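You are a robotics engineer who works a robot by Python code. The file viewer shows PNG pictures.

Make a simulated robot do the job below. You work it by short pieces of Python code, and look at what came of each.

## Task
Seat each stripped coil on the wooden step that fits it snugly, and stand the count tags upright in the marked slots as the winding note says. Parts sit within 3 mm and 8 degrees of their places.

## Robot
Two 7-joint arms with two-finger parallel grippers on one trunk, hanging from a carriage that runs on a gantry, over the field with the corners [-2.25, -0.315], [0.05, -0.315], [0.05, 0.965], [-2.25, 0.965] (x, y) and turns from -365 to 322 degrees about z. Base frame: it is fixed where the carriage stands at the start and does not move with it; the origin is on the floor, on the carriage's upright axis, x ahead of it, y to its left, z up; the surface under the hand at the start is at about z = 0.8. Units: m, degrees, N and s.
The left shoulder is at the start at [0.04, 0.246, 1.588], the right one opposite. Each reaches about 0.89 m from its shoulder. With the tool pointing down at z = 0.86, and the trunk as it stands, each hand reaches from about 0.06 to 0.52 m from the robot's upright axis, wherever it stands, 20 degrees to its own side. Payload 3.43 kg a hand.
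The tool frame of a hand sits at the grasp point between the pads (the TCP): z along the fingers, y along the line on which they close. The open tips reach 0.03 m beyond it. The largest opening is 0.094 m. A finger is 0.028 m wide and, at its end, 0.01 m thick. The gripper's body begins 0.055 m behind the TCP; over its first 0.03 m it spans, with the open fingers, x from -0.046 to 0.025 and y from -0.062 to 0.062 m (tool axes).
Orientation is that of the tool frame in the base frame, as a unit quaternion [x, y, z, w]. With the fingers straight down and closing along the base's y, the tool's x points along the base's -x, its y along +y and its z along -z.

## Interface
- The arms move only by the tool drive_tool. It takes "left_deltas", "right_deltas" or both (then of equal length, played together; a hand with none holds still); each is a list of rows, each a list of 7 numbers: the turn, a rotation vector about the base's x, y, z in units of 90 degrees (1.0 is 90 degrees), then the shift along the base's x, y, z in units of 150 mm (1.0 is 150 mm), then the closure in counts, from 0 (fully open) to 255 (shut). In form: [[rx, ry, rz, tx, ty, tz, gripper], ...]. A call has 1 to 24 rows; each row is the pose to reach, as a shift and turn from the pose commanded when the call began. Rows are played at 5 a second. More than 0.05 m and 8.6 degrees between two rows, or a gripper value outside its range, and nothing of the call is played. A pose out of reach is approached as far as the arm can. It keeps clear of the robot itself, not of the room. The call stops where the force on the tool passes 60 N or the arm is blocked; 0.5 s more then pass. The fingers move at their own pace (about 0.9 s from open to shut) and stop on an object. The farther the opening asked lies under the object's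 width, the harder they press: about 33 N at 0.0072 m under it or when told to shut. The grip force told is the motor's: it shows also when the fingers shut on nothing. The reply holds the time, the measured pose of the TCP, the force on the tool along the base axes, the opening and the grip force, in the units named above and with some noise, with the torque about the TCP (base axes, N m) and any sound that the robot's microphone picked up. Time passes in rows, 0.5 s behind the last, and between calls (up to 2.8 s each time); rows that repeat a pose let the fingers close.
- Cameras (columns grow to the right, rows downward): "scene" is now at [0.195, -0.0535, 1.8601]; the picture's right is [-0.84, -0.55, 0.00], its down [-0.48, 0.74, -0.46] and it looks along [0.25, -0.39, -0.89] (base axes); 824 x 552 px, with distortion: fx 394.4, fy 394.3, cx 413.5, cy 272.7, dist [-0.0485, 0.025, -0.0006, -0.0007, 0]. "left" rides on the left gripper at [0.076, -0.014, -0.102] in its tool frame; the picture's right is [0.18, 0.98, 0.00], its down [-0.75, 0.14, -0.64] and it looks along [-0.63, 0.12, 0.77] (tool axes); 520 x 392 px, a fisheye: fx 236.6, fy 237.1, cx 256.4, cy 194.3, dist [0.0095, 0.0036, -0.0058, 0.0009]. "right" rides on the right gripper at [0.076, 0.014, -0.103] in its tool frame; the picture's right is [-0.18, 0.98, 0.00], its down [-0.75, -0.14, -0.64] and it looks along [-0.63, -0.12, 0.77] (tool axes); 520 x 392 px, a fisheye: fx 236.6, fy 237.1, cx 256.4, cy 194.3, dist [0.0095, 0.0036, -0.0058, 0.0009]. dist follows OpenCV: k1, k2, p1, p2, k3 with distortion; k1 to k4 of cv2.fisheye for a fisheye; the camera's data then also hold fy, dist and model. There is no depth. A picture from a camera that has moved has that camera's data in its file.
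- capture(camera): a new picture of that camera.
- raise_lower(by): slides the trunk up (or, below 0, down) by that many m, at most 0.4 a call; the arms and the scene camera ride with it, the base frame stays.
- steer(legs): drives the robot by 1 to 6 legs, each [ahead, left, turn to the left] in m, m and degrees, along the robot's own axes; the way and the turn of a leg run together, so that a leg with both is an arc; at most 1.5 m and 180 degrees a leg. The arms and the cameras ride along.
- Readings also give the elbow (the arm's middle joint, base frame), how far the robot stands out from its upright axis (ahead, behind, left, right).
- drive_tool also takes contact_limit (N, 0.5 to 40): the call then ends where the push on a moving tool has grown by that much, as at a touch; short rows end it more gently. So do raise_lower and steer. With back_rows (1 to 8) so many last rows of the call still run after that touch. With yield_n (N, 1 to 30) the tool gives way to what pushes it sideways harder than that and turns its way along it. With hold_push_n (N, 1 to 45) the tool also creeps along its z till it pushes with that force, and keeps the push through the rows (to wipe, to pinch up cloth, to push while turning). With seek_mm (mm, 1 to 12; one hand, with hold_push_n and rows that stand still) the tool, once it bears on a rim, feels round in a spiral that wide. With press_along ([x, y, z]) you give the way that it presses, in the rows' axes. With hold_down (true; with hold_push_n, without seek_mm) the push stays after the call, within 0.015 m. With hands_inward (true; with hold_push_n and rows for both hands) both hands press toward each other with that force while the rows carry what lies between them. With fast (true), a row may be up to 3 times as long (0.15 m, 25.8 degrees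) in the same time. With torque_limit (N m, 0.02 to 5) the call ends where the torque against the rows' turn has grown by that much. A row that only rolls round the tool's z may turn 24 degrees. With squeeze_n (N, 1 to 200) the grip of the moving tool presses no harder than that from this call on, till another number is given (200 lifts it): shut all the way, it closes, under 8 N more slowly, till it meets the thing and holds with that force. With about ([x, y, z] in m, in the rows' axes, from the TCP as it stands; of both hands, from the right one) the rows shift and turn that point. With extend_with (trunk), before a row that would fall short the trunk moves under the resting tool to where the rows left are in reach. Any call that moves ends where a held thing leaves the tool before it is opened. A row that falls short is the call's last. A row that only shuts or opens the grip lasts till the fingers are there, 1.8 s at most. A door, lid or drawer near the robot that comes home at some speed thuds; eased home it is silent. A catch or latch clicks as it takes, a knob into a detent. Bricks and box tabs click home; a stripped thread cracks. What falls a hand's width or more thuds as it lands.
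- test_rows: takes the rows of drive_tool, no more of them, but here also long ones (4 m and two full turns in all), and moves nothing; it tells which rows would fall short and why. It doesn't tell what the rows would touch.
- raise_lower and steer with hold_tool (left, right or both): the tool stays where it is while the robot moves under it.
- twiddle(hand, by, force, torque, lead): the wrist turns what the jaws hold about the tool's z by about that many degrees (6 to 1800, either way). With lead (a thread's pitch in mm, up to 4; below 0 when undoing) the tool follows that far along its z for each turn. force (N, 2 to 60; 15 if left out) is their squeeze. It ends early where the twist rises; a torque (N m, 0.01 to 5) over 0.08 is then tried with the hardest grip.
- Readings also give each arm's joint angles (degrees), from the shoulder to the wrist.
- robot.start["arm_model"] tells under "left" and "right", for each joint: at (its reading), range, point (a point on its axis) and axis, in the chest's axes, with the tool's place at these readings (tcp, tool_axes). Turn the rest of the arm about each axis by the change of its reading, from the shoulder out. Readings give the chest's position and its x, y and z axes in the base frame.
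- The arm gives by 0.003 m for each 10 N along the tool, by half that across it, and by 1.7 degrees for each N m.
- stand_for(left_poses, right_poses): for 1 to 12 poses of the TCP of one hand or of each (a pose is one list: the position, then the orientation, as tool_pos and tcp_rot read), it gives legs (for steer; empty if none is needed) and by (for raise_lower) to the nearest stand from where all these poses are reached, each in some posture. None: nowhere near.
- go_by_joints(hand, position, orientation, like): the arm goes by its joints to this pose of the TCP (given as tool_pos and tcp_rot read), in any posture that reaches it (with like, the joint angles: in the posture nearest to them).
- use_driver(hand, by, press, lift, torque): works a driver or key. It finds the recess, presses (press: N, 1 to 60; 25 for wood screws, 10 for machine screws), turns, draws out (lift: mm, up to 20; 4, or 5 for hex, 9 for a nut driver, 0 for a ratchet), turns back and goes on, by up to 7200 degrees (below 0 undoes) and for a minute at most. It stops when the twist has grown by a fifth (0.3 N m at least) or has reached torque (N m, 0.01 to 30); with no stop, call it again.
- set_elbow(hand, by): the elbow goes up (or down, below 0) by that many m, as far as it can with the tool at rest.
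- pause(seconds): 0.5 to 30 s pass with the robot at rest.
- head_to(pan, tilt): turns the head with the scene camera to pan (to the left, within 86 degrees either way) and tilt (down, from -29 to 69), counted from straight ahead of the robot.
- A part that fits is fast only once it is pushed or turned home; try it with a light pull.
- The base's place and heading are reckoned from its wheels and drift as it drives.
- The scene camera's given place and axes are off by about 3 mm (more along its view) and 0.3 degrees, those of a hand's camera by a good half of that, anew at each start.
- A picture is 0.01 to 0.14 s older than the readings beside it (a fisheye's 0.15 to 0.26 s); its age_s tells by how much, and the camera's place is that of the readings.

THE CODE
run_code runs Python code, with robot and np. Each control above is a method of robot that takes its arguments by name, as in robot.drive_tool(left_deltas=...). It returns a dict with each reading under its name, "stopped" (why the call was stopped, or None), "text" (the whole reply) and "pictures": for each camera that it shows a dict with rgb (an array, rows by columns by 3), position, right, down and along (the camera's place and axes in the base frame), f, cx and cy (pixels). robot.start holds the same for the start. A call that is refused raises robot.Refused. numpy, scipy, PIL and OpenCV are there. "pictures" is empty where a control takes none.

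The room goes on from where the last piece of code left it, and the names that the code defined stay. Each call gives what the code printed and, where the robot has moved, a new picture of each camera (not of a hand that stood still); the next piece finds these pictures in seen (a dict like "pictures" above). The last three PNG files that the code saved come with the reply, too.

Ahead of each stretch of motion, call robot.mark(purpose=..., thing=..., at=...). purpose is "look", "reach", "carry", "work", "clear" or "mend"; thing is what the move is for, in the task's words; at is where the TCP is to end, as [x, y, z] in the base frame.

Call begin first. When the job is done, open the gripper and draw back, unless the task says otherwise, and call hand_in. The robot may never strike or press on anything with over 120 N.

Request:
begin()

```text
The code runs in /workdir/runs/start0.
time: 0.0
left_tool_pos: [0.4637, -0.0036, 1.0649]
left_tcp_rot: [0.0, 1.0, 0.0, 0.001]
left_wrist_force: [-0.9, -0.1, 0.3]
left_moment: [-0.01, -0.01, 0.0]
left_width: 0.0939
left_finger_force: 0.1
left_joint angles: [15.0, -8.5, -28.1, 74.8, -6.9, -92.0, 36.2]
left_elbow: [0.153, 0.1829, 1.273]
right_tool_pos: [0.216, -0.3275, 1.1016]
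right_tcp_rot: [0.0, 1.0, 0.0, 0.0]
right_wrist_force: [0.7, 0.9, 0.1]
right_moment: [0.0, 0.03, 0.01]
right_width: 0.0939
right_finger_force: 0.1
right_joint angles: [-14.2, 62.9, -22.3, 126.4, -75.4, -43.3, 122.6]
right_elbow: [0.0274, -0.5416, 1.421]
trunk travel left (down, up): [-0.741, 0.04]
robot x, y, heading: [-0.0016, 0.0003, 0.0]
stands out: [0.517, 0.094, 0.311, 0.626]
chest position: [0.0002, 0.0001, 1.5878]
chest axes: [[1.0, 0.0, 0.0], [0.0, 1.0, 0.0], [0.0, 0.0, 1.0]]
head pan, tilt: [-56.8, 62.3]
at 0 s; pictures: scene, right, left
```

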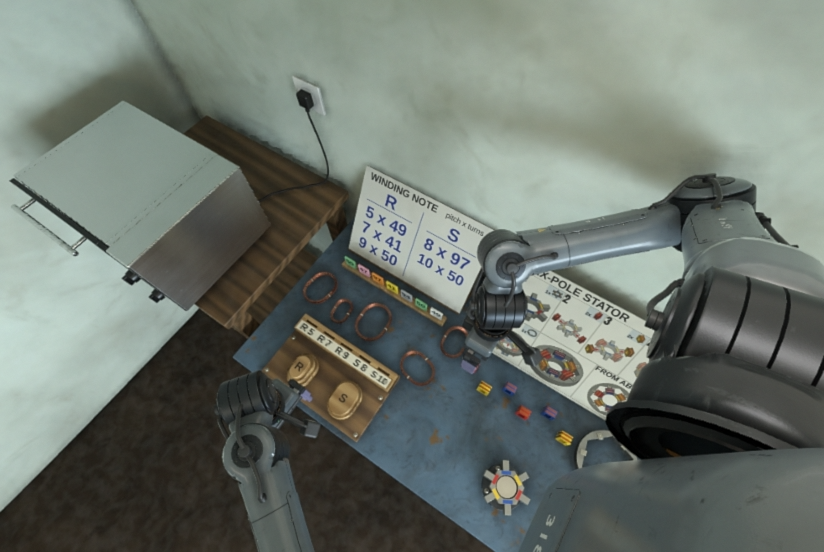

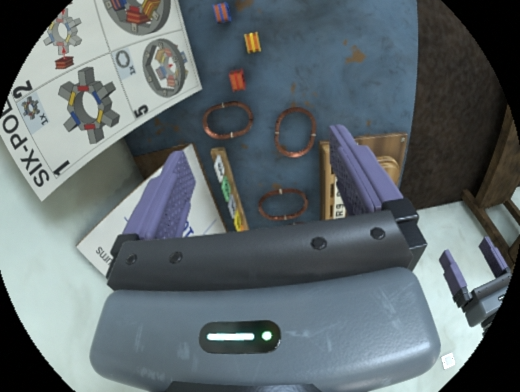

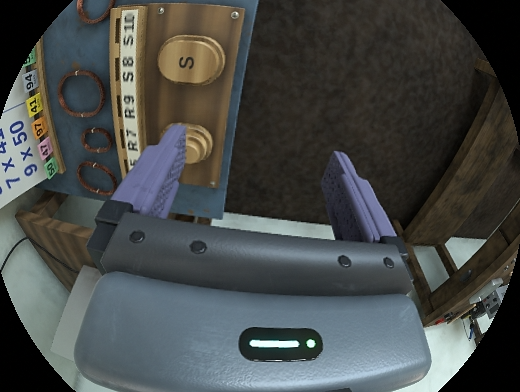

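```python
import cv2, numpy as np
from PIL import Image
S=robot.start
print(S.keys())
for k,p in S['pictures'].items():
    print(k,{a:(b if a!='rgb' else b.shape) for a,b in p.items()})
print(S['arm_model'])
def crop(p,box,s,name):
    im=p['rgb'][box[1]:box[3],box[0]:box[2]]
    im=cv2.resize(im,None,fx=s,fy=s,interpolation=cv2.INTER_CUBIC)
    Image.fromarray(im).save(name)
P0=S['pictures']
crop(P0['scene'],(230,150,530,460),4,'a.png')
crop(P0['left'],(0,0,260,230),5,'b.png')
crop(P0['right'],(170,70,430,250),5,'c.png')
```

```text
dict_keys(['stopped', 'text', 'time', 'left_tool_pos', 'left_tcp_rot', 'left_wrist_force', 'left_moment', 'left_width', 'left_finger_force', 'left_joint angles', 'left_elbow', 'right_tool_pos', 'right_tcp_rot', 'right_wrist_force', 'right_moment', 'right_width', 'right_finger_force', 'right_joint angles', 'right_elbow', 'trunk travel left (down, up)', 'robot x, y, heading', 'stands out', 'chest position', 'chest axes', 'head pan, tilt', 'pictures', 'arm_model'])
scene {'position': array([ 0.195 , -0.0535,  1.8601]), 'right': array([-0.837 , -0.5472,  0.    ]), 'down': array([-0.4847,  0.7414, -0.4641]), 'along': array([ 0.254 , -0.3884, -0.8858]), 'f': 394.4, 'cx': 413.5, 'cy': 272.7, 'fy': 394.3, 'dist': array([-0.0485,  0.025 , -0.0006, -0.0007,  0.    ]), 'model': 'radial', 'age_s': 0.023, 'rgb': (552, 824, 3)}
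right {'position': array([ 0.1405, -0.3134,  1.2035]), 'right': array([1.831e-01, 9.831e-01, 3.000e-04]), 'down': array([ 0.7522, -0.1404,  0.6437]), 'along': array([ 0.6329, -0.1177, -0.7652]), 'f': 236.6, 'cx': 256.4, 'cy': 194.3, 'fy': 237.1, 'dist': array([ 0.0095,  0.0036, -0.0058,  0.0009]), 'model': 'fisheye', 'age_s': 0.236, 'rgb': (392, 520, 3)}
left {'position': array([ 0.3871, -0.0163,  1.1656]), 'right': array([-1.833e-01,  9.830e-01, -5.000e-04]), 'down': array([0.7536, 0.1409, 0.6421]), 'along': array([ 0.6312,  0.1174, -0.7667]), 'f': 236.6, 'cx': 256.4, 'cy': 194.3, 'fy': 237.1, 'dist': array([ 0.0095,  0.0036, -0.0058,  0.0009]), 'model': 'fisheye', 'age_s': 0.18, 'rgb': (392, 520, 3)}
{'left': {'at': [14.98, -8.5, -28.14, 74.77, -6.9, -91.96, 36.18], 'range': [[-66.0, 170.0], [-23.0, 147.0], [-147.0, 147.0], [2.0, 144.0], [-84.0, 84.0], [-115.0, 115.0], [-172.0, 172.0]], 'point': [[0.04, 0.1732, 0.0], [0.04, 0.2462, 0.0], [0.066, 0.2312, -0.0971], [0.1527, 0.1815, -0.3144], [0.4003, 0.0425, -0.3361], [0.4633, -0.0036, -0.3334], [0.4633, -0.0036, -0.3884]], 'axis': [[0.0, -1.0, 0.0], [0.966, 0.0, 0.2584], [-0.2556, 0.1478, 0.9554], [-0.4892, -0.8721, 0.0041], [-0.0276, 0.0202, 0.9994], [-0.5904, -0.8071, 0.0], [0.0, 0.0, 1.0]], 'slides': [False, False, False, False, False, False, False], 'tcp': [0.4633, -0.0036, -0.5234], 'tool_axes': [[-1.0, 0.0001, 0.0], [0.0001, 1.0, 0.0], [0.0, 0.0, -1.0]]}, 'right': {'at': [-14.2, 62.86, -22.28, 126.36, -75.4, -43.26, 122.61], 'range': [[-66.0, 170.0], [-23.0, 147.0], [-147.0, 147.0], [2.0, 144.0], [-84.0, 84.0], [-115.0, 115.0], [-172.0, 172.0]], 'point': [[0.04, -0.1732, 0.0], [0.04, -0.2462, 0.0], [0.0286, -0.3366, -0.0449], [0.0276, -0.5423, -0.1671], [0.2442, -0.3727, -0.2406], [0.2154, -0.3277, -0.2976], [0.2154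, -0.3277, -0.3526]], 'axis': [[0.0, -1.0, 0.0], [-0.9695, 0.0, 0.2452], [-0.1119, -0.8899, -0.4422], [0.5696, -0.4221, 0.7053], [0.3927, -0.6141, -0.6846], [0.8423, 0.5389, -0.0003], [0.0003, -0.001, -1.0]], 'slides': [False, False, False, False, False, False, False], 'tcp': [0.2154, -0.3278, -0.4876], 'tool_axes': [[-1.0, 0.0, -0.0003], [0.0, 1.0, -0.001], [0.0003, -0.001, -1.0]]}}
at 0 s; pictures: a.png, b.png, c.png
```

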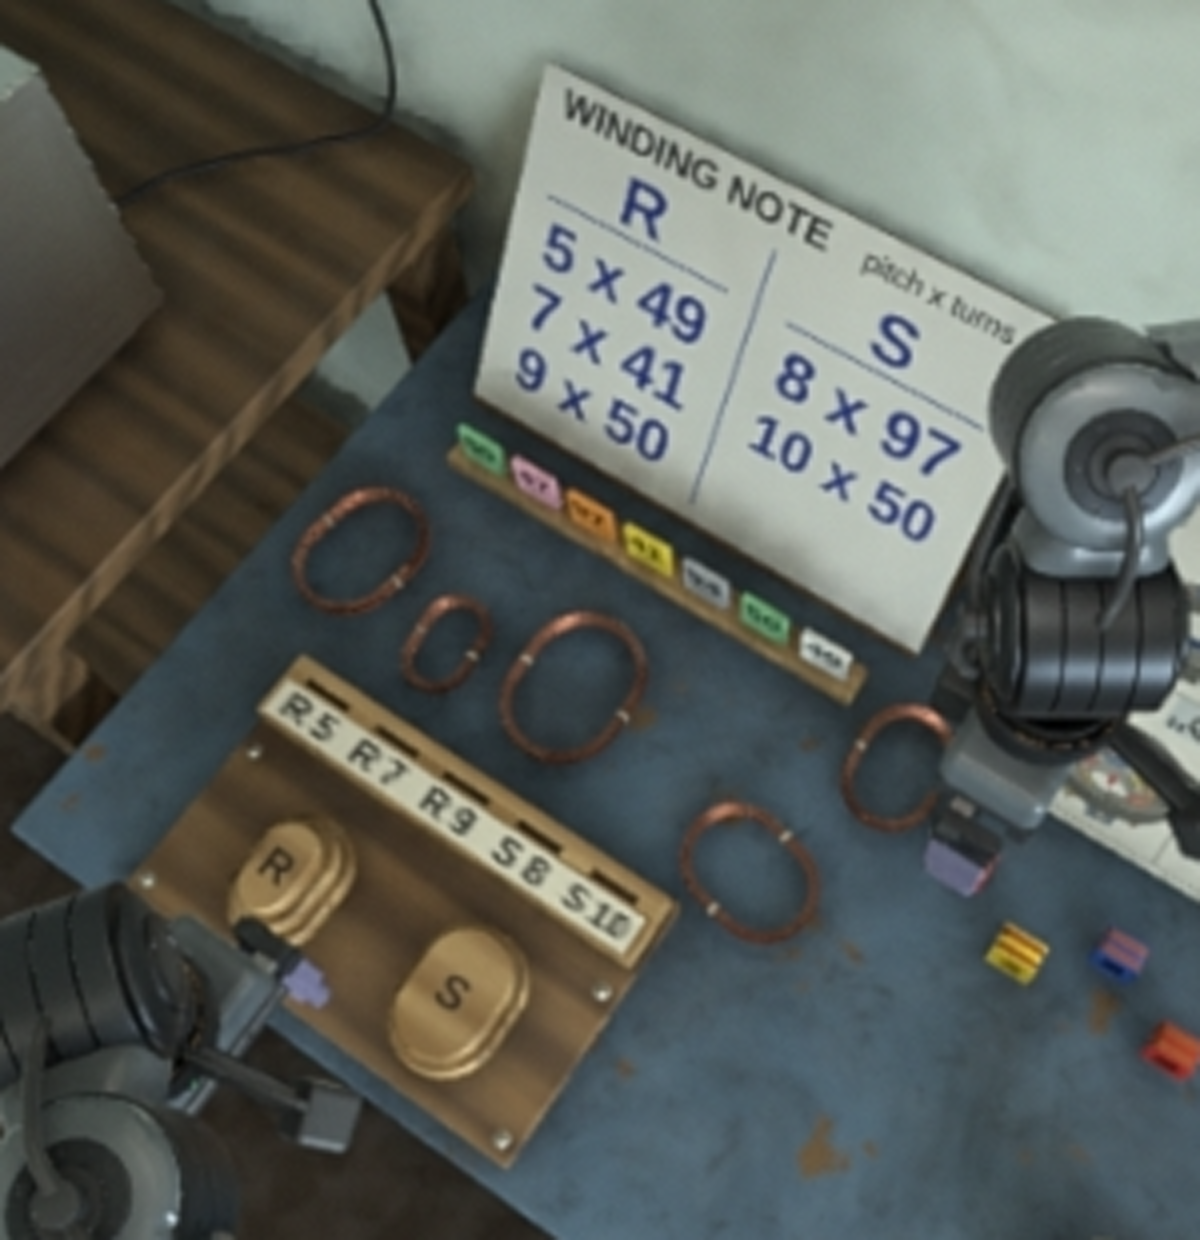

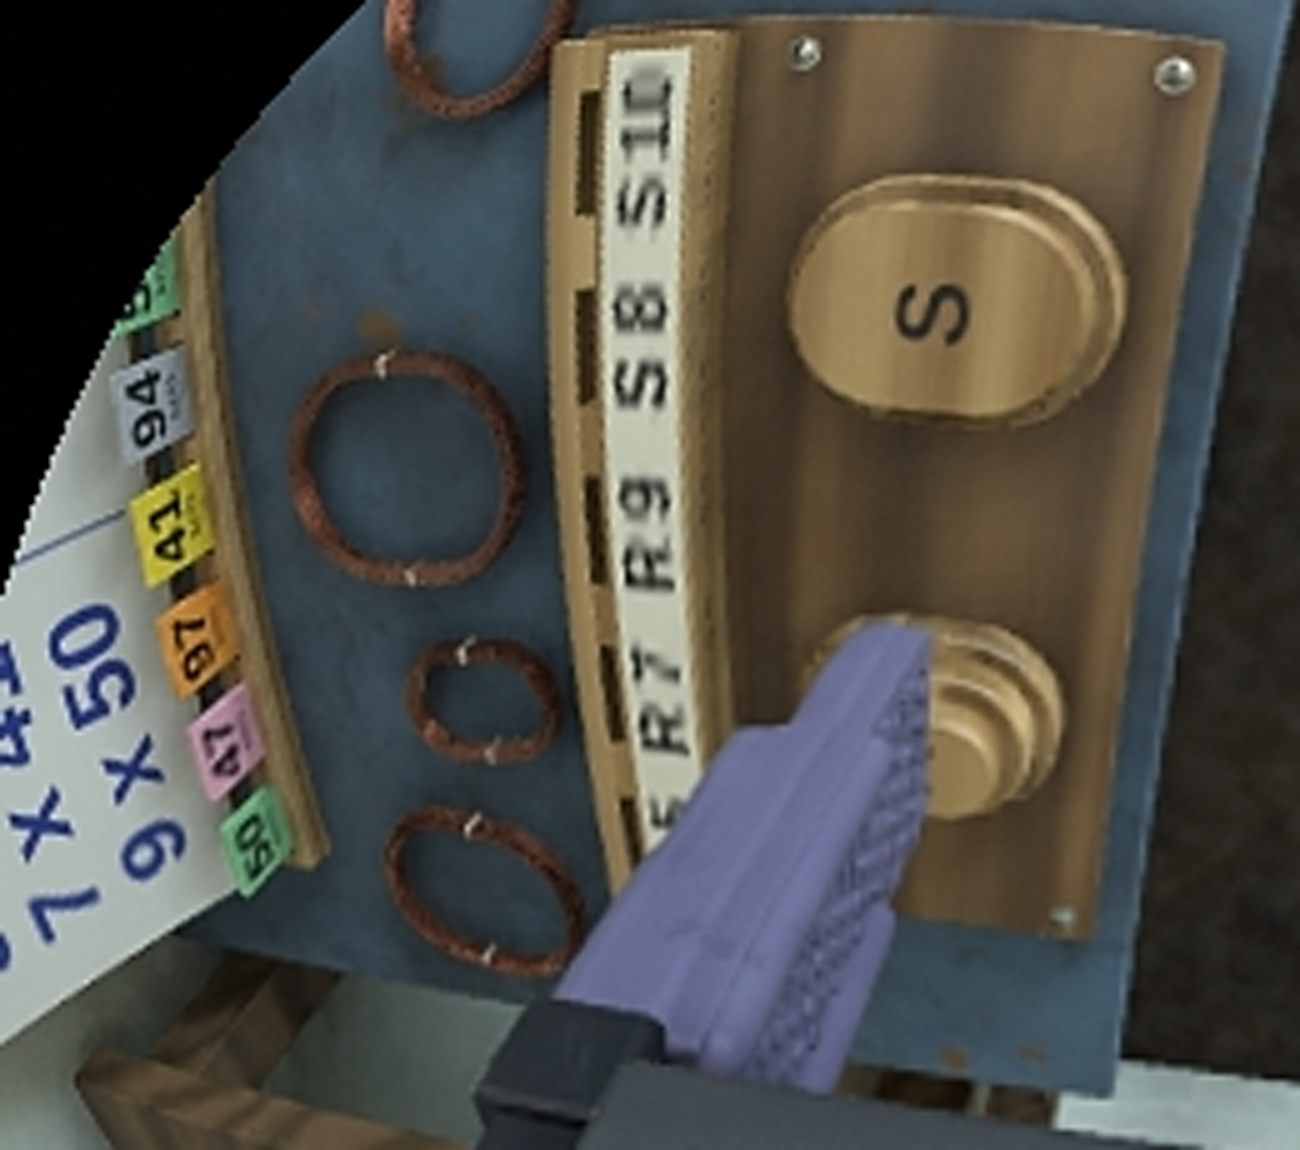

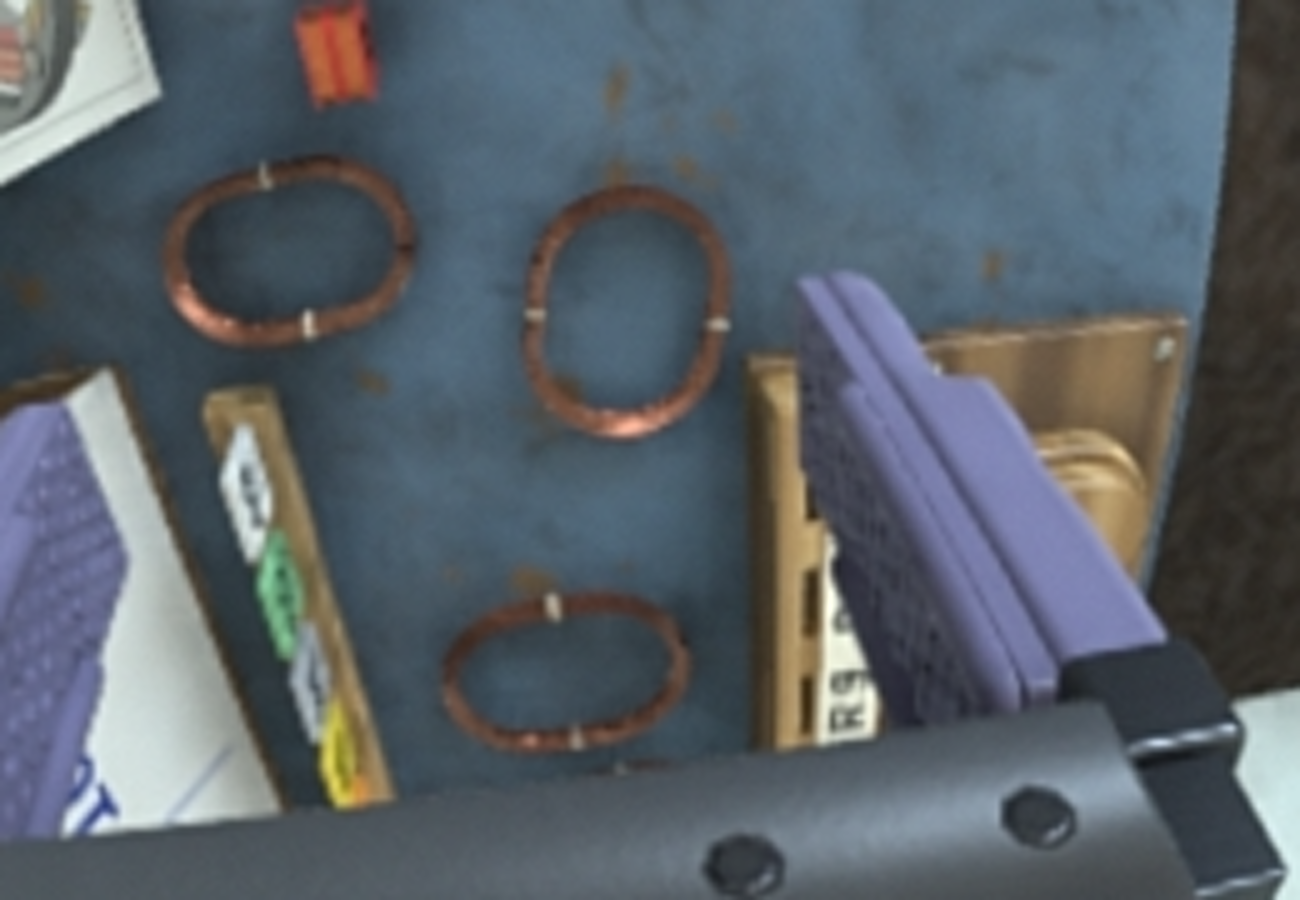

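```python
from scipy.spatial.transform import Rotation as Rot
from scipy.optimize import least_squares
def camR(p):
    R=np.array([p['right'],p['down'],p['along']],float)
    u,s,vt=np.linalg.svd(R); return u@vt
def proj(p,X):
    X=np.asarray(X,float); sh=X.shape[:-1]
    c=(X.reshape(-1,3)-p['position'])@camR(p).T
    d=p['dist']
    if p['model']=='fisheye':
        r=np.hypot(c[:,0],c[:,1])+1e-12; th=np.arctan2(r,c[:,2])
        td=th*(1+d[0]*th**2+d[1]*th**4+d[2]*th**6+d[3]*th**8)
        x=c[:,0]/r*td;y=c[:,1]/r*td
    else:
        a=c[:,0]/c[:,2];b=c[:,1]/c[:,2];r2=a*a+b*b
        k=1+d[0]*r2+d[1]*r2**2+d[4]*r2**3
        x=a*k+2*d[2]*a*b+d[3]*(r2+2*a*a);y=b*k+d[2]*(r2+2*b*b)+2*d[3]*a*b
    return np.stack([p['f']*x+p['cx'],p['fy']*y+p['cy']],-1).reshape(sh+(2,))
def ray(p,uv):
    uv=np.asarray(uv,float); sh=uv.shape[:-1]; uv=uv.reshape(-1,2)
    x=(uv[:,0]-p['cx'])/p['f'];y=(uv[:,1]-p['cy'])/p['fy'];d=p['dist']
    if p['model']=='fisheye':
        td=np.hypot(x,y)+1e-12;th=td.copy()
        for i in range(20): th=td/(1+d[0]*th**2+d[1]*th**4+d[2]*th**6+d[3]*th**8)
        c=np.stack([x/td*np.sin(th),y/td*np.sin(th),np.cos(th)],-1)
    else:
        a=x.copy();b=y.copy()
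        for i in range(20):
            r2=a*a+b*b;k=1+d[0]*r2+d[1]*r2**2+d[4]*r2**3
            a,b=(x-2*d[2]*a*b-d[3]*(r2+2*a*a))/k,(y-d[2]*(r2+2*b*b)-2*d[3]*a*b)/k
        c=np.stack([a,b,np.ones_like(a)],-1);c/=np.linalg.norm(c,axis=1)[:,None]
    return (c@camR(p)).reshape(sh+(3,))
def onz(p,uv,z):
    r=ray(p,uv);t=(z-p['position'][2])/r[...,2]
    return p['position']+r*t[...,None]
def tri(obs):
    A=np.zeros((3,3));b=np.zeros(3)
    for p,uv in obs:
        r=ray(p,uv);M=np.eye(3)-np.outer(r,r);A+=M;b+=M@p['position']
    X=np.linalg.solve(A,b)
    return X,[np.round(proj(p,X)-uv,1) for p,uv in obs]
def ortho(p,z,x0,x1,y0,y1,res=0.0005,name=None,grid=0.02):
    # picture right = -x ; picture down = +y  (as seen facing the note)
    xs=np.arange(x1,x0,-res);ys=np.arange(y0,y1,res)
    X,Y=np.meshgrid(xs,ys);uv=proj(p,np.stack([X,Y,np.full_like(X,z)],-1)).astype(np.float32)
    im=cv2.remap(p['rgb'],uv[...,0],uv[...,1],cv2.INTER_CUBIC)
    if grid:
        im=im.copy()
        for gx in np.arange(np.ceil(x0/grid)*grid,x1,grid):
            u=int(round((x1-gx)/res));cv2.putText(im,'%d'%round(gx*1000),(u-12,12),0,0.4,(255,255,0),1)
            for gy in np.arange(np.ceil(y0/grid)*grid,y1,grid):
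                v=int(round((gy-y0)/res));cv2.circle(im,(u,v),1,(255,255,0),-1)
        for gy in np.arange(np.ceil(y0/grid)*grid,y1,grid):
            cv2.putText(im,'%d'%round(gy*1000),(0,int((gy-y0)/res)+4),0,0.4,(255,255,0),1)
    if name: Image.fromarray(im).save(name)
    return im
np.set_printoptions(precision=4,suppress=True,linewidth=150)
sc,L0,R0=P0['scene'],P0['left'],P0['right']
def cs(u,v): return np.array([230+(u+.5)/4-.5,150+(v+.5)/4-.5])
def cl(u,v): return np.array([(u+.5)/5-.5,(v+.5)/5-.5])
def cr(u,v): return np.array([170+(u+.5)/5-.5,70+(v+.5)/5-.5])
print('screw1',tri([(sc,cs(603,992)),(L0,cl(805,52))]))
print('screw2',tri([(sc,cs(503,1140)),(L0,cl(1175,75)),(R0,cr(1165,347))]))
print('screw3',tri([(sc,cs(148,880)),(L0,cl(1064,916))]))
print('tie big a',tri([(sc,cs(623,717)),(L0,cl(384,364)),(R0,cr(553,605))]))
print('tie big b',tri([(sc,cs(526,659)),(L0,cl(411,574)),(R0,cr(576,738))]))
print('stain',tri([(sc,cs(644,716)),(L0,cl(378,326)),(R0,cr(532,580))]))
print('S',tri([(sc,cs(452,992)),(L0,cl(933,313))]))
print('41',tri([(sc,cs(648,551)),(L0,cl(163,527))]))
print('49',tri([(sc,cs(826,655)),(R0,cr(250,492))]))
print('table corner',tri([(sc,cs(12,829)),(L0,cl(1113,1095))]))
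ortho(sc,0.805,0.15,0.65,-0.5,-0.02,name='a.png');ortho(L0,0.805,0.15,0.65,-0.5,-0.02,name='b.png');ortho(R0,0.805,0.15,0.65,-0.5,-0.02,name='c.png');
```

```text
screw1 (array([ 0.371 , -0.1633,  0.7929]), [array([-0. , -0.1]), array([ 0.2, -0.2])])
screw2 (array([ 0.3708, -0.0515,  0.8129]), [array([-1.6, -0.1]), array([-1.5, -1.2]), array([ 0.1, -1. ])])
screw3 (array([ 0.6642, -0.0509,  0.8131]), [array([-0.6,  0.4]), array([-0.8, -0.4])])
tie big a (array([ 0.4689, -0.3223,  0.8037]), [array([-1., -0.]), array([-0.6, -0.7]), array([-0.3, -0.5])])
tie big b (array([ 0.5514, -0.3202,  0.8053]), [array([-0.8, -0.1]), array([-0.7, -0.5]), array([ 0. , -0.6])])
stain (array([ 0.4573, -0.3307,  0.7978]), [array([-1.1,  0.7]), array([-1.3,  0.2]), array([-0.8, -0.7])])
S (array([ 0.4484, -0.1073,  0.8178]), [array([-0.2, -0.2]), array([ 0.2, -0.4])])
41 (array([ 0.5181, -0.4292,  0.8335]), [array([-0.6, -0.4]), array([-0.1, -1. ])])
49 (array([ 0.3644, -0.4254,  0.8436]), [array([-0.2,  0.6]), array([-0.8,  0.4])])
table corner (array([ 0.7744, -0.0244,  0.7969]), [array([-0.6,  0.5]), array([-0.8, -0.2])])
at 0 s; pictures: a.png, b.png, c.png
```

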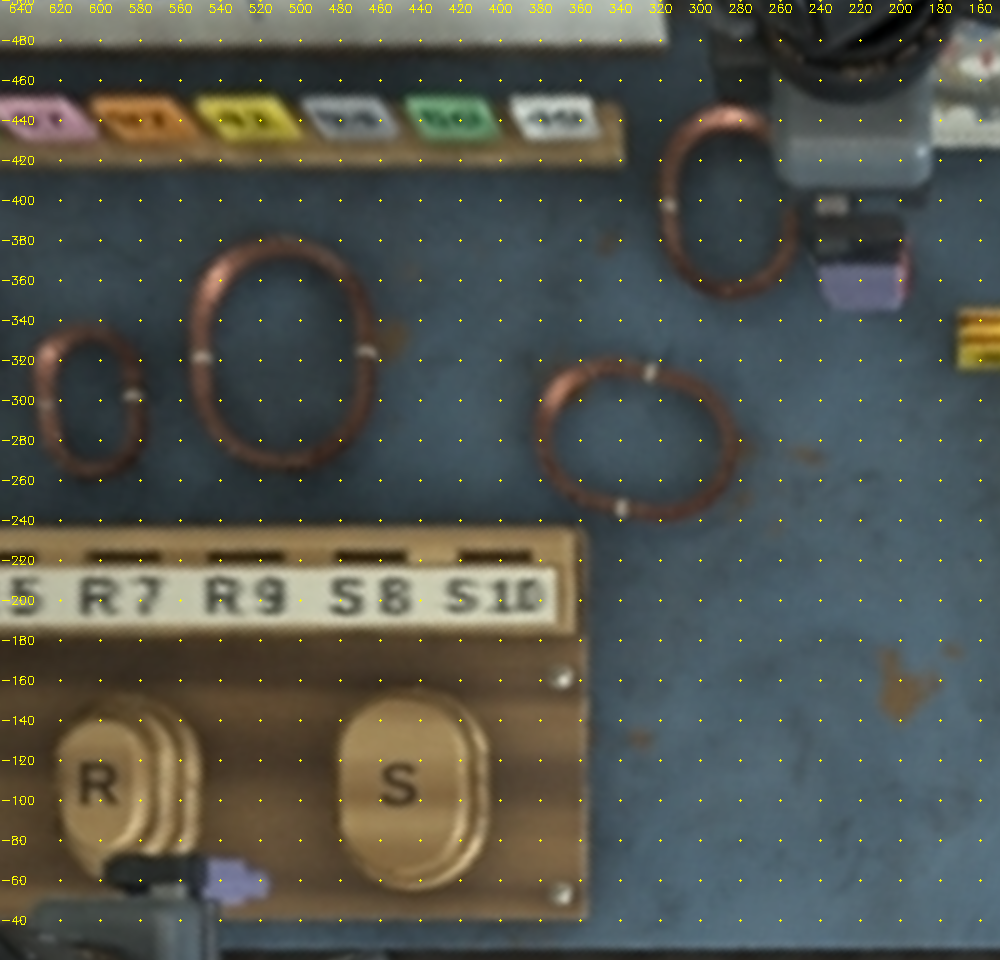

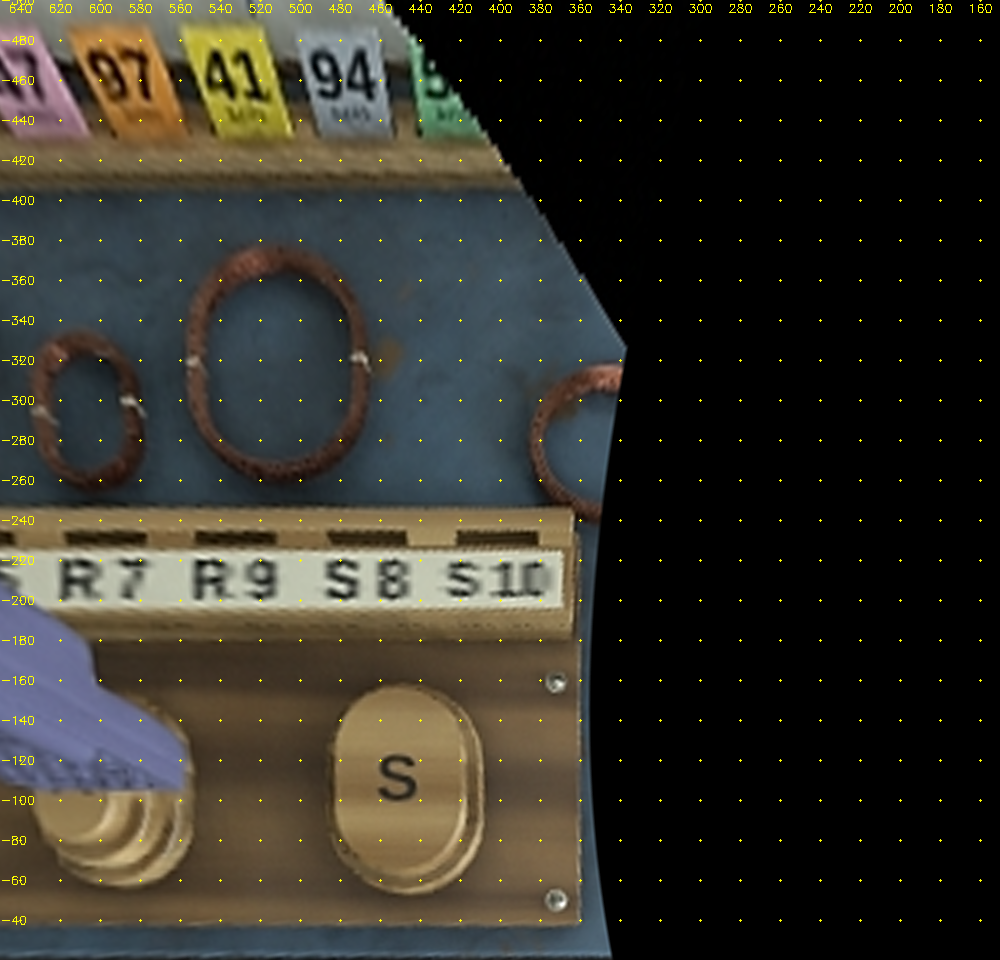

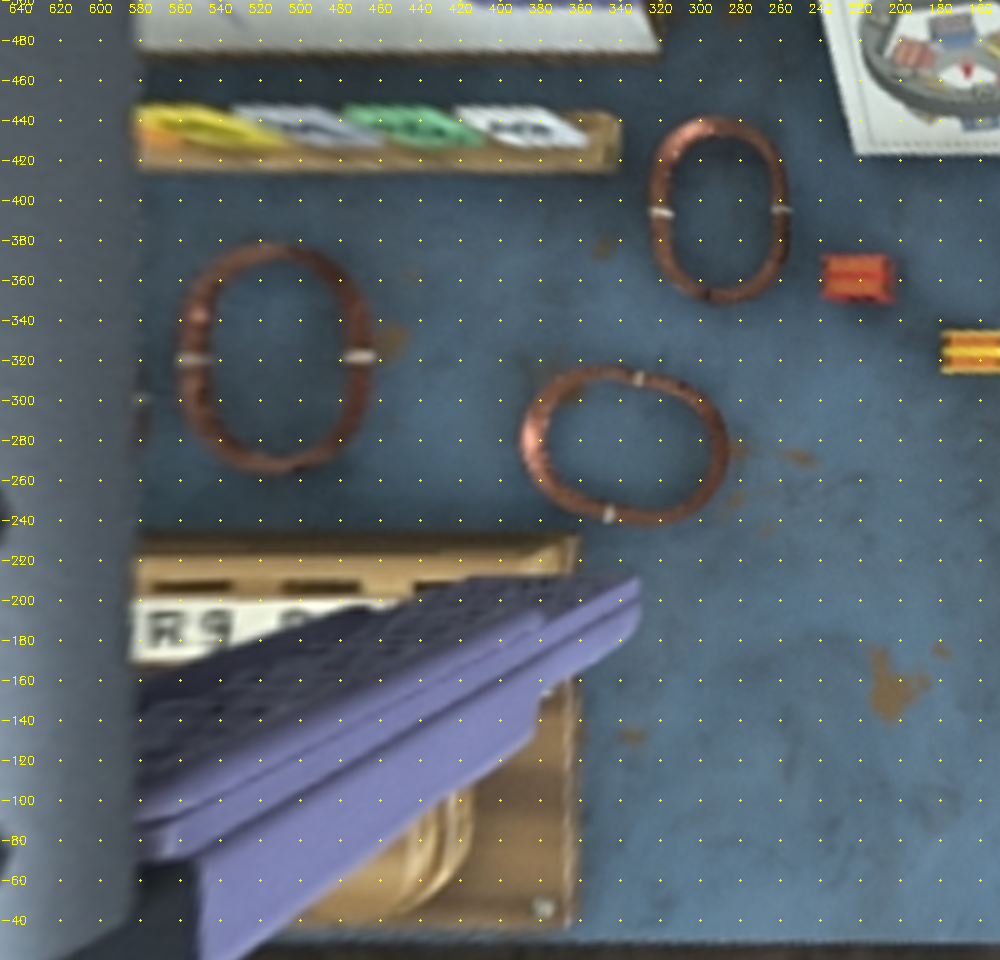

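```python
def cap(cam,n=4):
    ps=[robot.capture(camera=cam)['pictures'][cam] for i in range(n)]
    p=dict(ps[-1]); p['rgb']=np.clip(np.mean([q['rgb'].astype(float) for q in ps],0)+.5,0,255).astype(np.uint8)
    for k in ['position','right','down','along']: p[k]=np.mean([q[k] for q in ps],0)
    p['sd']=np.std([q['position'] for q in ps],0)
    return p
r=robot.capture(camera='left');print(r['text'], r.keys())
sc=cap('scene');L0=cap('left');R0=cap('right')
print(sc['position'],sc['sd'],L0['position'],L0['sd'],R0['position'],R0['sd'])
ortho(sc,0.804,0.22,0.78,-0.5,-0.02,name='a.png');ortho(L0,0.804,0.42,0.78,-0.42,-0.22,res=0.0003,name='b.png',grid=0.01*2);ortho(R0,0.804,0.22,0.58,-0.46,-0.22,res=0.0003,name='c.png');
print('note bottom right',tri([(sc,cs(919,652)),(R0,cr(110,370))]))
print('note bl', onz(sc,cs(476,395),0.8))
print('note top left ray', [onz(sc,cs(548,64),z) for z in (0.95,1.0,1.05)])
print('note top right ray', [onz(R0,[76,245],z) for z in (0.95,1.0,1.05)])
```

```text
taken dict_keys(['stopped', 'text', 'taken', 'pictures'])
[ 0.195  -0.0535  1.8601] [0. 0. 0.] [ 0.3871 -0.0163  1.1656] [0. 0. 0.] [ 0.1405 -0.3134  1.2035] [0. 0. 0.]
note bottom right (array([ 0.3142, -0.47  ,  0.8225]), [array([-0.5,  0.8]), array([-1.3,  0.5])])
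note bl [ 0.7166 -0.4791  0.8   ]
note top left ray [array([ 0.7773, -0.683 ,  0.95  ]), array([ 0.7453, -0.6484,  1.    ]), array([ 0.7133, -0.6138,  1.05  ])]
note top right ray [array([ 0.4235, -0.7876,  0.95  ]), array([ 0.3676, -0.694 ,  1.    ]), array([ 0.3118, -0.6005,  1.05  ])]
at 0 s; pictures: a.png, b.png, c.png
```

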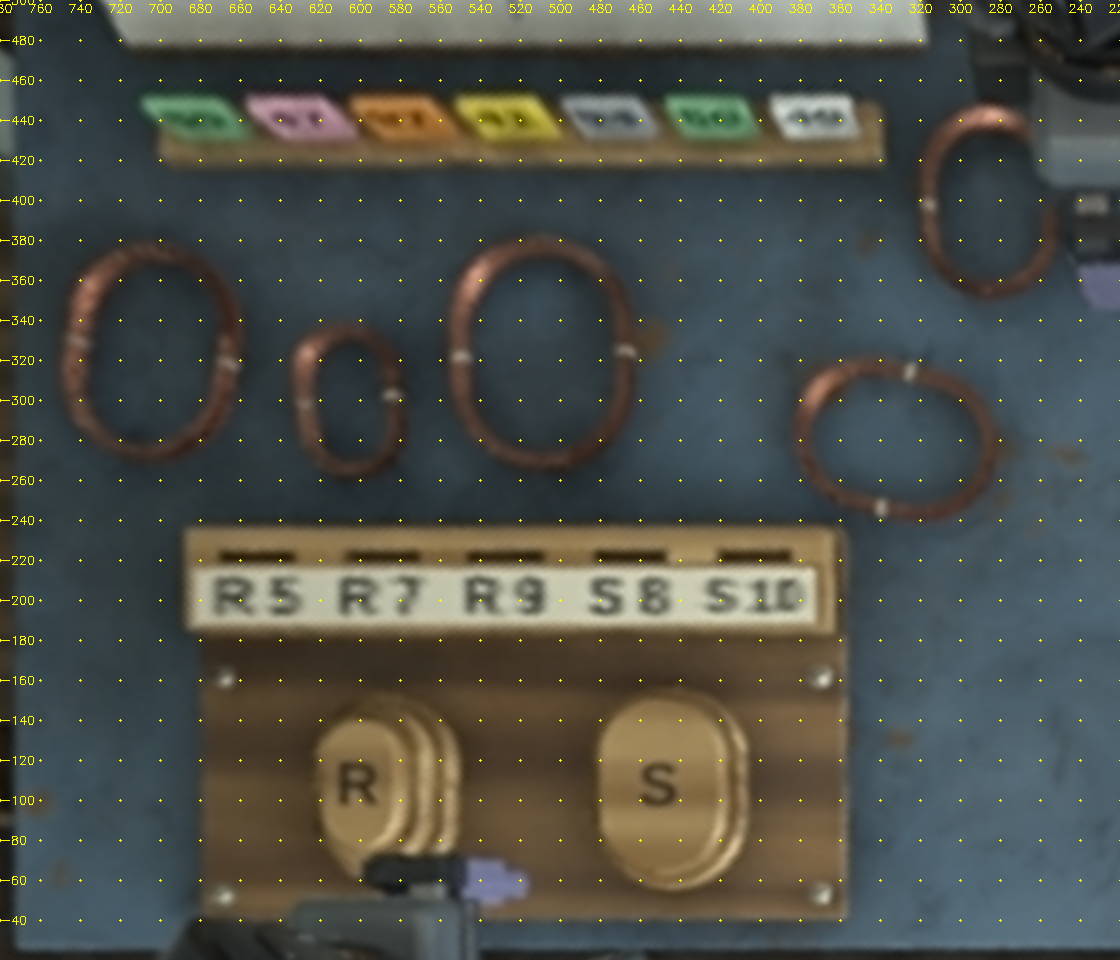

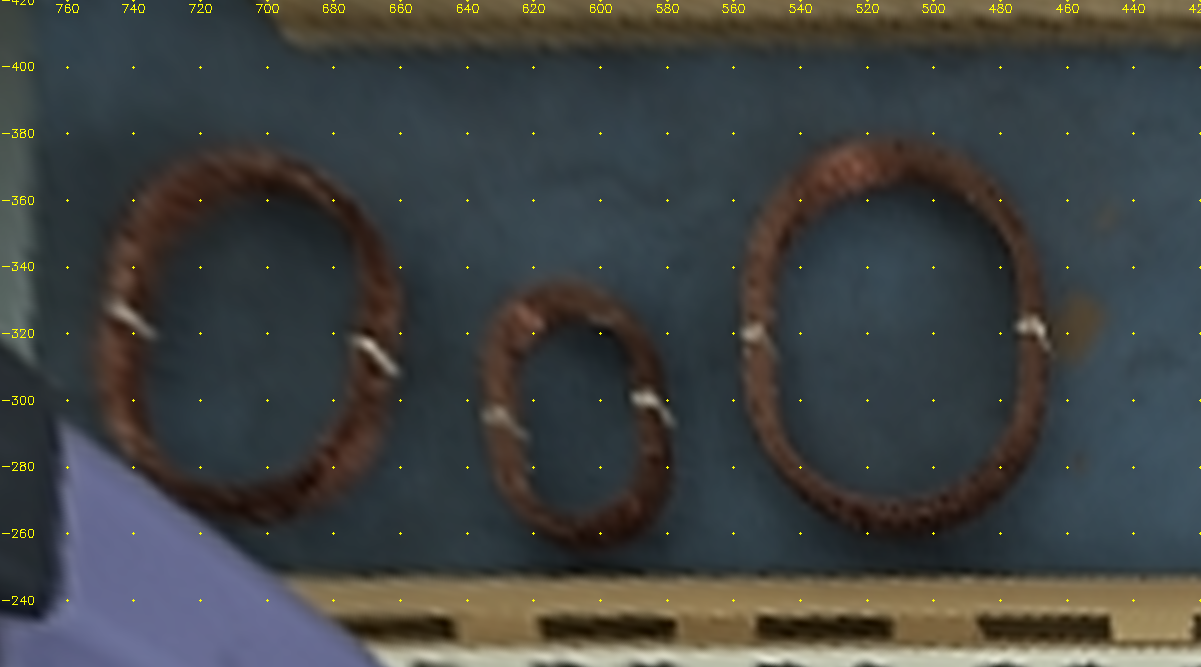

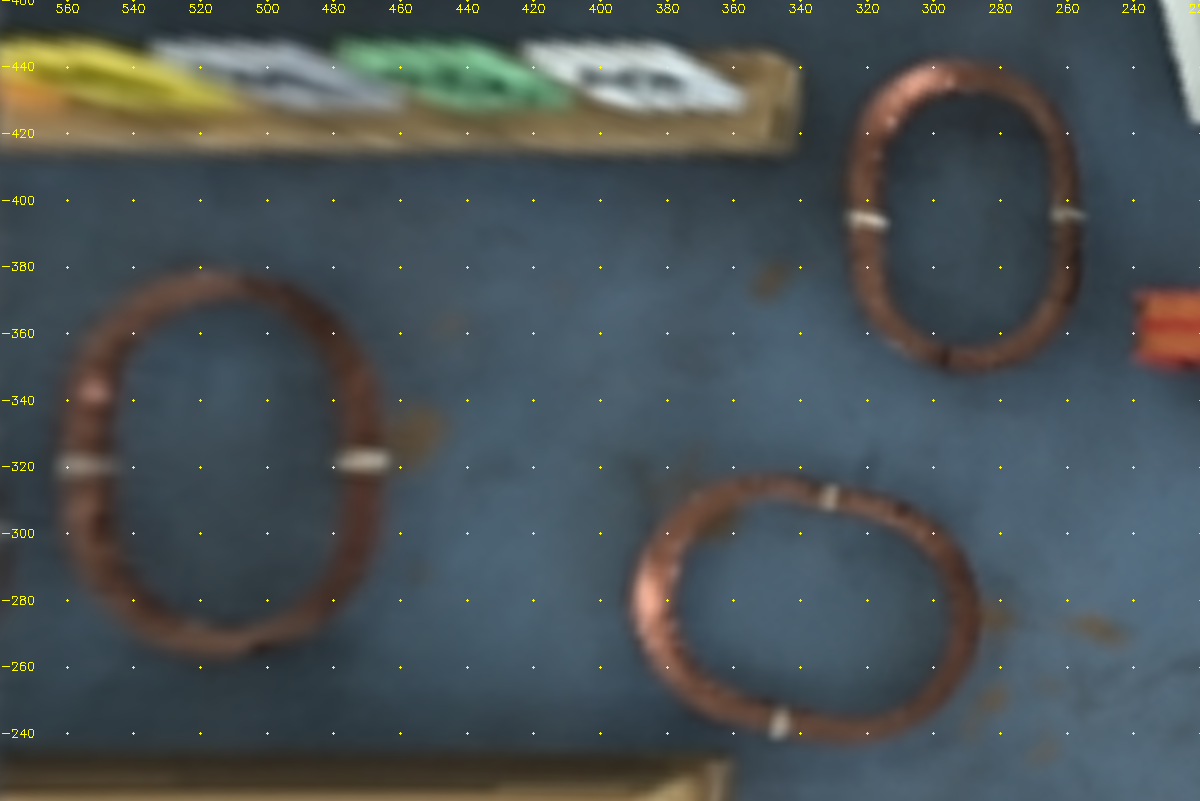

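```python
a=onz(sc,[0,512],0);b=onz(sc,[197,308],0);print(a,b)
xw=(a[0]+b[0])/2
for uv in ([127,0],[200,116]):
    r_=ray(sc,uv);print(sc['position']+r_*(xw-sc['position'][0])/r_[0])
print('floor line back',onz(sc,cs(312,378),0),onz(sc,cs(362,425),0))
Q0=Rot.from_quat([0,1,0,0])
def quat(psi): return (Rot.from_euler('z',psi,degrees=True)*Q0).as_quat()
def pose(x,y,z,psi): return [x,y,z]+list(quat(psi))
poses=[pose(.511,-.321,.83,-90),pose(.704,-.322,.83,-98),pose(.704,-.322,.95,-98),pose(.288,-.396,.83,-90),pose(.288,-.396,.95,-90),pose(.335,-.278,.83,-11),pose(.445,-.105,.84,-90),pose(.585,-.105,.84,-90),pose(.67,-.425,.85,0),pose(.645,-.22,.88,0),pose(.365,-.425,.95,0)]
print(robot.stand_for(right_poses=poses)['text'])
AM=S['arm_model']
def fk(h,q,full=False):
    m=AM[h];R=np.eye(3);t=np.zeros(3);pts=[]
    for i in range(7):
        p=np.array(m['point'][i]);ax=np.array(m['axis'][i]);ax/=np.linalg.norm(ax)
        pts.append(R@p+t)
        Ri=Rot.from_rotvec(ax*np.radians(q[i]-m['at'][i])).as_matrix()
        t=R@(p-Ri@p)+t;R=R@Ri
    return R@np.array(m['tcp'])+t,R@np.array(m['tool_axes']).T,np.array(pts)
def ik_track(h,q,p1,R1,n=30):
    q=np.array(q,float);p0,Ra,_=fk(h,q);rv=Rot.from_matrix(R1@Ra.T).as_rotvec();rg=np.array(AM[h]['range'])
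    for s in np.linspace(0,1,n+1)[1:]:
        pt=p0+(p1-p0)*s;Rt=Rot.from_rotvec(rv*s).as_matrix()@Ra
        def e(q):
            p,R,_=fk(h,q);return np.r_[p-pt,0.3*Rot.from_matrix(R@Rt.T).as_rotvec()]
        for it in range(2):
            e0=e(q);J=np.stack([(e(q+0.01*np.eye(7)[i])-e0)/0.01 for i in range(7)],1)
            q=np.clip(q-J.T@np.linalg.solve(J@J.T+1e-9*np.eye(6),e0),rg[:,0],rg[:,1])
    return q,np.linalg.norm(e(q))
def trystand(cx,cy,hd,dz):
    C=np.array([cx,cy,1.5878+dz]);Rc=Rot.from_euler('z',hd,degrees=True).as_matrix();q=AM['right']['at']
    print('stand',cx,cy,hd,dz)
    for P in poses:
        q,er=ik_track('right',q,Rc.T@(np.array(P[:3])-C),Rc.T@Rot.from_quat(P[3:]).as_matrix(),12)
        print(P[:3],np.round(q),round(er,4),np.round(Rc@fk('right',q)[2][3]+C,2))
trystand(.04,0,25,-.18);trystand(.04,0,15,-.22)
```

```text
[1.536  0.9801 0.    ] [ 1.5479 -0.0878  0.    ]
[ 1.5419 -0.6137  1.2424]
[ 1.5419 -0.6262  0.8259]
floor line back [ 1.3183 -0.6974  0.    ] [ 1.2116 -0.677   0.    ]
legs: [[0.0502, 0.0, 0.0], [0.0, 0.0, 60.0]]
by: -0.3
stand 0.04 0 25 -0.18
[0.511, -0.321, 0.83] [-15.  43.   7.  86. -72. -44. 172.] 0.0602 [ 0.25 -0.43  1.16]
[0.704, -0.322, 0.83] [ 32.  38.  -5.  29. -58. -49. 155.] 0.0 [ 0.42 -0.32  1.2 ]
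[0.704, -0.322, 0.95] [ 30.  39.  14.  48. -84. -67. 172.] 0.0235 [ 0.42 -0.34  1.2 ]
[0.288, -0.396, 0.83] [-18. -16.  79. 106. -76. -75. 112.] 0.0 [ 0.06 -0.19  1.09]
[0.288, -0.396, 0.95] [  36.  -13.  133.  128.  -75. -108.   55.] 0.0 [ 0.32 -0.08  1.12]
[0.335, -0.278, 0.83] [-33.  -7.  40. 112. -64. -72.  61.] 0.0 [ 0.02 -0.26  1.11]
[0.445, -0.105, 0.84] [-18.  -2.   6. 106. -11. -88. 120.] 0.0 [ 0.11 -0.23  1.08]
[0.585, -0.105, 0.84] [  4.   1.  13.  84. -12. -88. 114.] 0.0 [ 0.24 -0.2   1.07]
[0.67, -0.425, 0.85] [ 18.  35.  32.  41. -54. -68.  34.] 0.0 [ 0.37 -0.35  1.16]
[0.645, -0.22, 0.88] [ 17.  12.  34.  70. -68. -90.  57.] 0.0 [ 0.32 -0.23  1.1 ]
[0.365, -0.425, 0.95] [  29.  -10.  115.  118.  -73. -113.  -20.] 0.0 [ 0.31 -0.12  1.11]
stand 0.04 0 15 -0.22
[0.511, -0.321, 0.83] [  3.  39.  -1.  84. -84. -51. 172.] 0.0811 [ 0.24 -0.42  1.11]
[0.704, -0.322, 0.83] [ 46.  29. -12.  23. -56. -55. 151.] 0.0 [ 0.41 -0.32  1.18]
[0.704, -0.322, 0.95] [ 47.  31.   3.  38. -84. -72. 172.] 0.0186 [ 0.41 -0.34  1.19]
[0.288, -0.396, 0.83] [  6. -21.  93. 112. -84. -95.  97.] 0.0051 [ 0.15 -0.13  1.04]
[0.288, -0.396, 0.95] [  35.  -23.  116.  134.  -70. -114.   58.] 0.0004 [ 0.28 -0.08  1.1 ]
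[0.335, -0.278, 0.83] [-11. -22.  56. 115. -84. -93.  55.] 0.016 [ 0.07 -0.14  1.05]
[0.445, -0.105, 0.84] [ -8.  -7.   8. 103. -50. -97. 145.] 0.0 [ 0.12 -0.2   1.03]
[0.585, -0.105, 0.84] [ 15.   0.   8.  77. -45. -93. 142.] 0.0 [ 0.26 -0.2   1.05]
[0.67, -0.425, 0.85] [ 36.  36.   5.  33. -63. -61.  48.] 0.0 [ 0.37 -0.38  1.17]
[0.645, -0.22, 0.88] [ 32.  16.  14.  56. -84. -84.  86.] 0.0371 [ 0.36 -0.27  1.11]
[0.365, -0.425, 0.95] [  28.  -17.   96.  123.  -65. -115.  -19.] 0.0246 [ 0.27 -0.12  1.07]
at 0 s; pictures: scene
```

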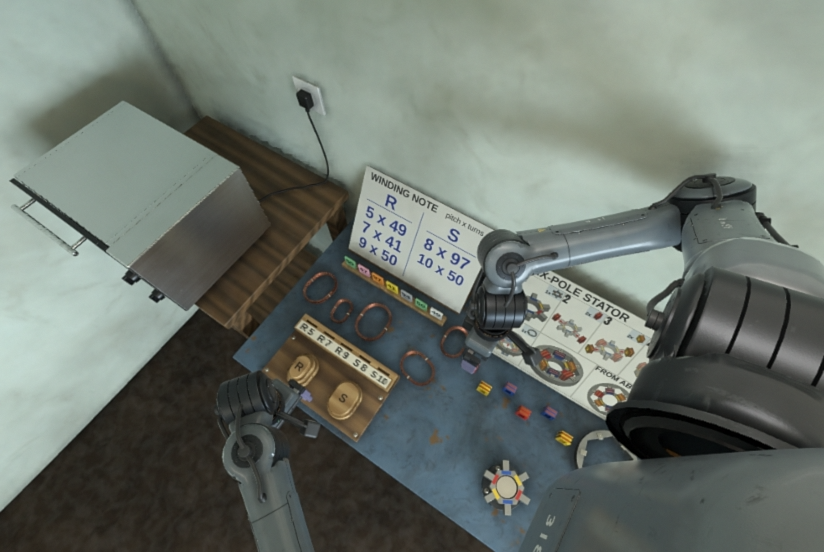

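```python
def test_seq(cx,cy,hd,dz,seq):
    Rc=Rot.from_euler('z',hd,degrees=True).as_matrix();rows=[]
    for i,(x,y,z,psi) in enumerate(seq):
        p=Rc.T@np.array([x-cx,y-cy,z-dz]);d=(p-np.array(S['right_tool_pos']))/.15
        rows.append([0,0,(psi-hd)/90,*d,0])
    print((cx,cy,hd,dz),robot.test_rows(right_deltas=rows)['text'])
seqA=[(.511,-.321,.88,-90),(.511,-.321,.83,-90),(.511,-.321,.91,-90),(.445,-.105,.91,-90),(.445,-.105,.84,-90),(.445,-.105,.91,-90),(.704,-.322,.91,-98),(.704,-.322,.83,-98),(.704,-.322,.91,-98),(.585,-.105,.91,-90),(.335,-.278,.91,-11),(.335,-.278,.83,-11),(.445,-.105,.91,-90),(.288,-.396,.91,-90),(.288,-.396,.83,-90),(.585,-.105,.91,-90),(.365,-.425,.92,0),(.645,-.22,.93,0),(.67,-.425,.92,0),(.67,-.425,.85,0)]
for st in [(.045,0,20,-.22),(.045,0,15,-.23),(.045,0.02,25,-.2),(.045,0,10,-.26),(.045,0,0,-.3)]:
    try: test_seq(*st,seqA)
    except Exception as e: print(e)
```

```text
(0.045, 0, 20, -0.22) right hand would fall short: row 1, 2, 3, 4, 5, 6, 7, 8, 9, 10, 11, 13, 14, 16, 17 (row 1: joint 5, 7 at its end (1 is at the shoulder); short by 0.066 m and 42.0 degrees; another posture of the arm reaches the last pose; with extend_with the robot looks for a place from which the rows are in reach)
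(0.045, 0, 15, -0.23) right hand would fall short: row 1, 2, 3, 4, 5, 6, 7, 8, 9, 10, 11, 13, 14, 15, 16, 17 (row 1: joint 5, 7 at its end (1 is at the shoulder); short by 0.075 m and 43.0 degrees; another posture of the arm reaches the last pose; with extend_with the robot looks for a place from which the rows are in reach)
(0.045, 0.02, 25, -0.2) right hand would fall short: row 1, 2, 3, 4, 5, 6, 7, 8, 11, 12, 13, 14, 15, 16, 17, 18, 19, 20 (row 1: joint 5, 7 at its end (1 is at the shoulder); short by 0.053 m and 33.0 degrees; another posture of the arm reaches the last pose; with extend_with the robot looks for a place from which the rows are in reach)
(0.045, 0, 10, -0.26) right hand would fall short: row 1, 2, 3, 4, 5, 6, 7, 8, 9, 10, 11, 13, 14, 15, 16, 17 (row 1: joint 5, 7 at its end (1 is at the shoulder); short by 0.096 m and 48.0 degrees; another posture of the arm reaches the last pose; with extend_with the robot looks for a place from which the rows are in reach)
(0.045, 0, 0, -0.3) right hand would fall short: row 1, 2, 3, 4, 5, 6, 7, 8, 9, 10, 11, 13, 14, 15, 16, 17 (row 1: joint 5, 7 at its end (1 is at the shoulder); short by 0.141 m and 49.0 degrees; another posture of the arm reaches the last pose; with extend_with the robot looks for a place from which the rows are in reach)
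at 0 s; pictures: scene
```

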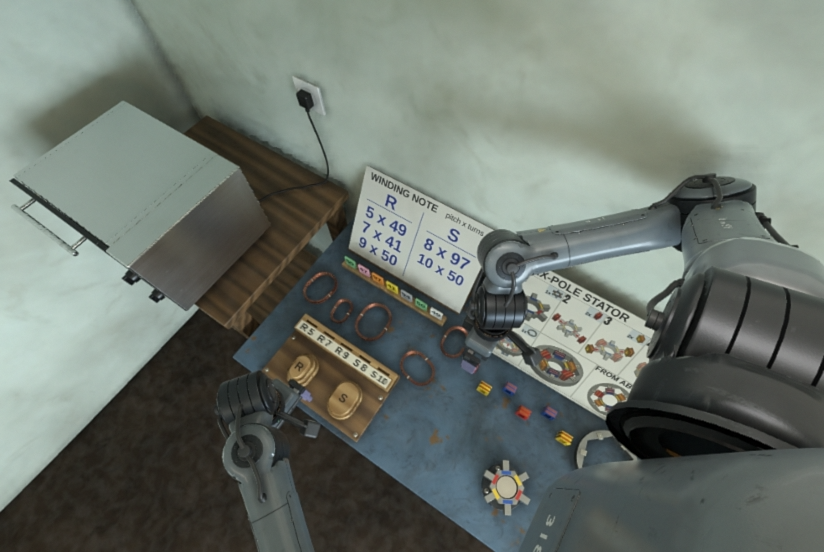

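```python
seqB=[(x,y,z,(psi+180 if psi<-45 else psi)) for x,y,z,psi in seqA]
for st in [(.045,0,20,-.22),(.045,0,15,-.23),(.045,0.02,25,-.2),(.045,0,10,-.26),(.045,0,0,-.3)]:
    try: test_seq(*st,seqB)
    except Exception as e: print(e)
def test_seqL(cx,cy,hd,dz,seq):
    Rc=Rot.from_euler('z',hd,degrees=True).as_matrix();rows=[]
    for i,(x,y,z,psi) in enumerate(seq):
        p=Rc.T@np.array([x-cx,y-cy,z-dz]);d=(p-np.array(S['left_tool_pos']))/.15
        rows.append([0,0,(psi-hd)/90,*d,0])
    print('L',(cx,cy,hd,dz),robot.test_rows(left_deltas=rows)['text'])
for st in [(.045,-.1,-70,-.19),(.045,-.05,-60,-.26)]:
    test_seqL(*st,seqA)
```

```text
(0.045, 0, 20, -0.22) every row is in reach
(0.045, 0, 15, -0.23) every row is in reach
(0.045, 0.02, 25, -0.2) every row is in reach
(0.045, 0, 10, -0.26) every row is in reach
(0.045, 0, 0, -0.3) every row is in reach
Traceback (most recent call last):
  File "code6", line 13, in <module>
    test_seqL(*st,seqA)
    ~~~~~~~~~^^^^^^^^^^
  File "code6", line 11, in test_seqL
    print('L',(cx,cy,hd,dz),robot.test_rows(left_deltas=rows)['text'])
                            ~~~~~~~~~~~~~~~^^^^^^^^^^^^^^^^^^
Refused: row 19 goes too far
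at 0 s; pictures: scene
```

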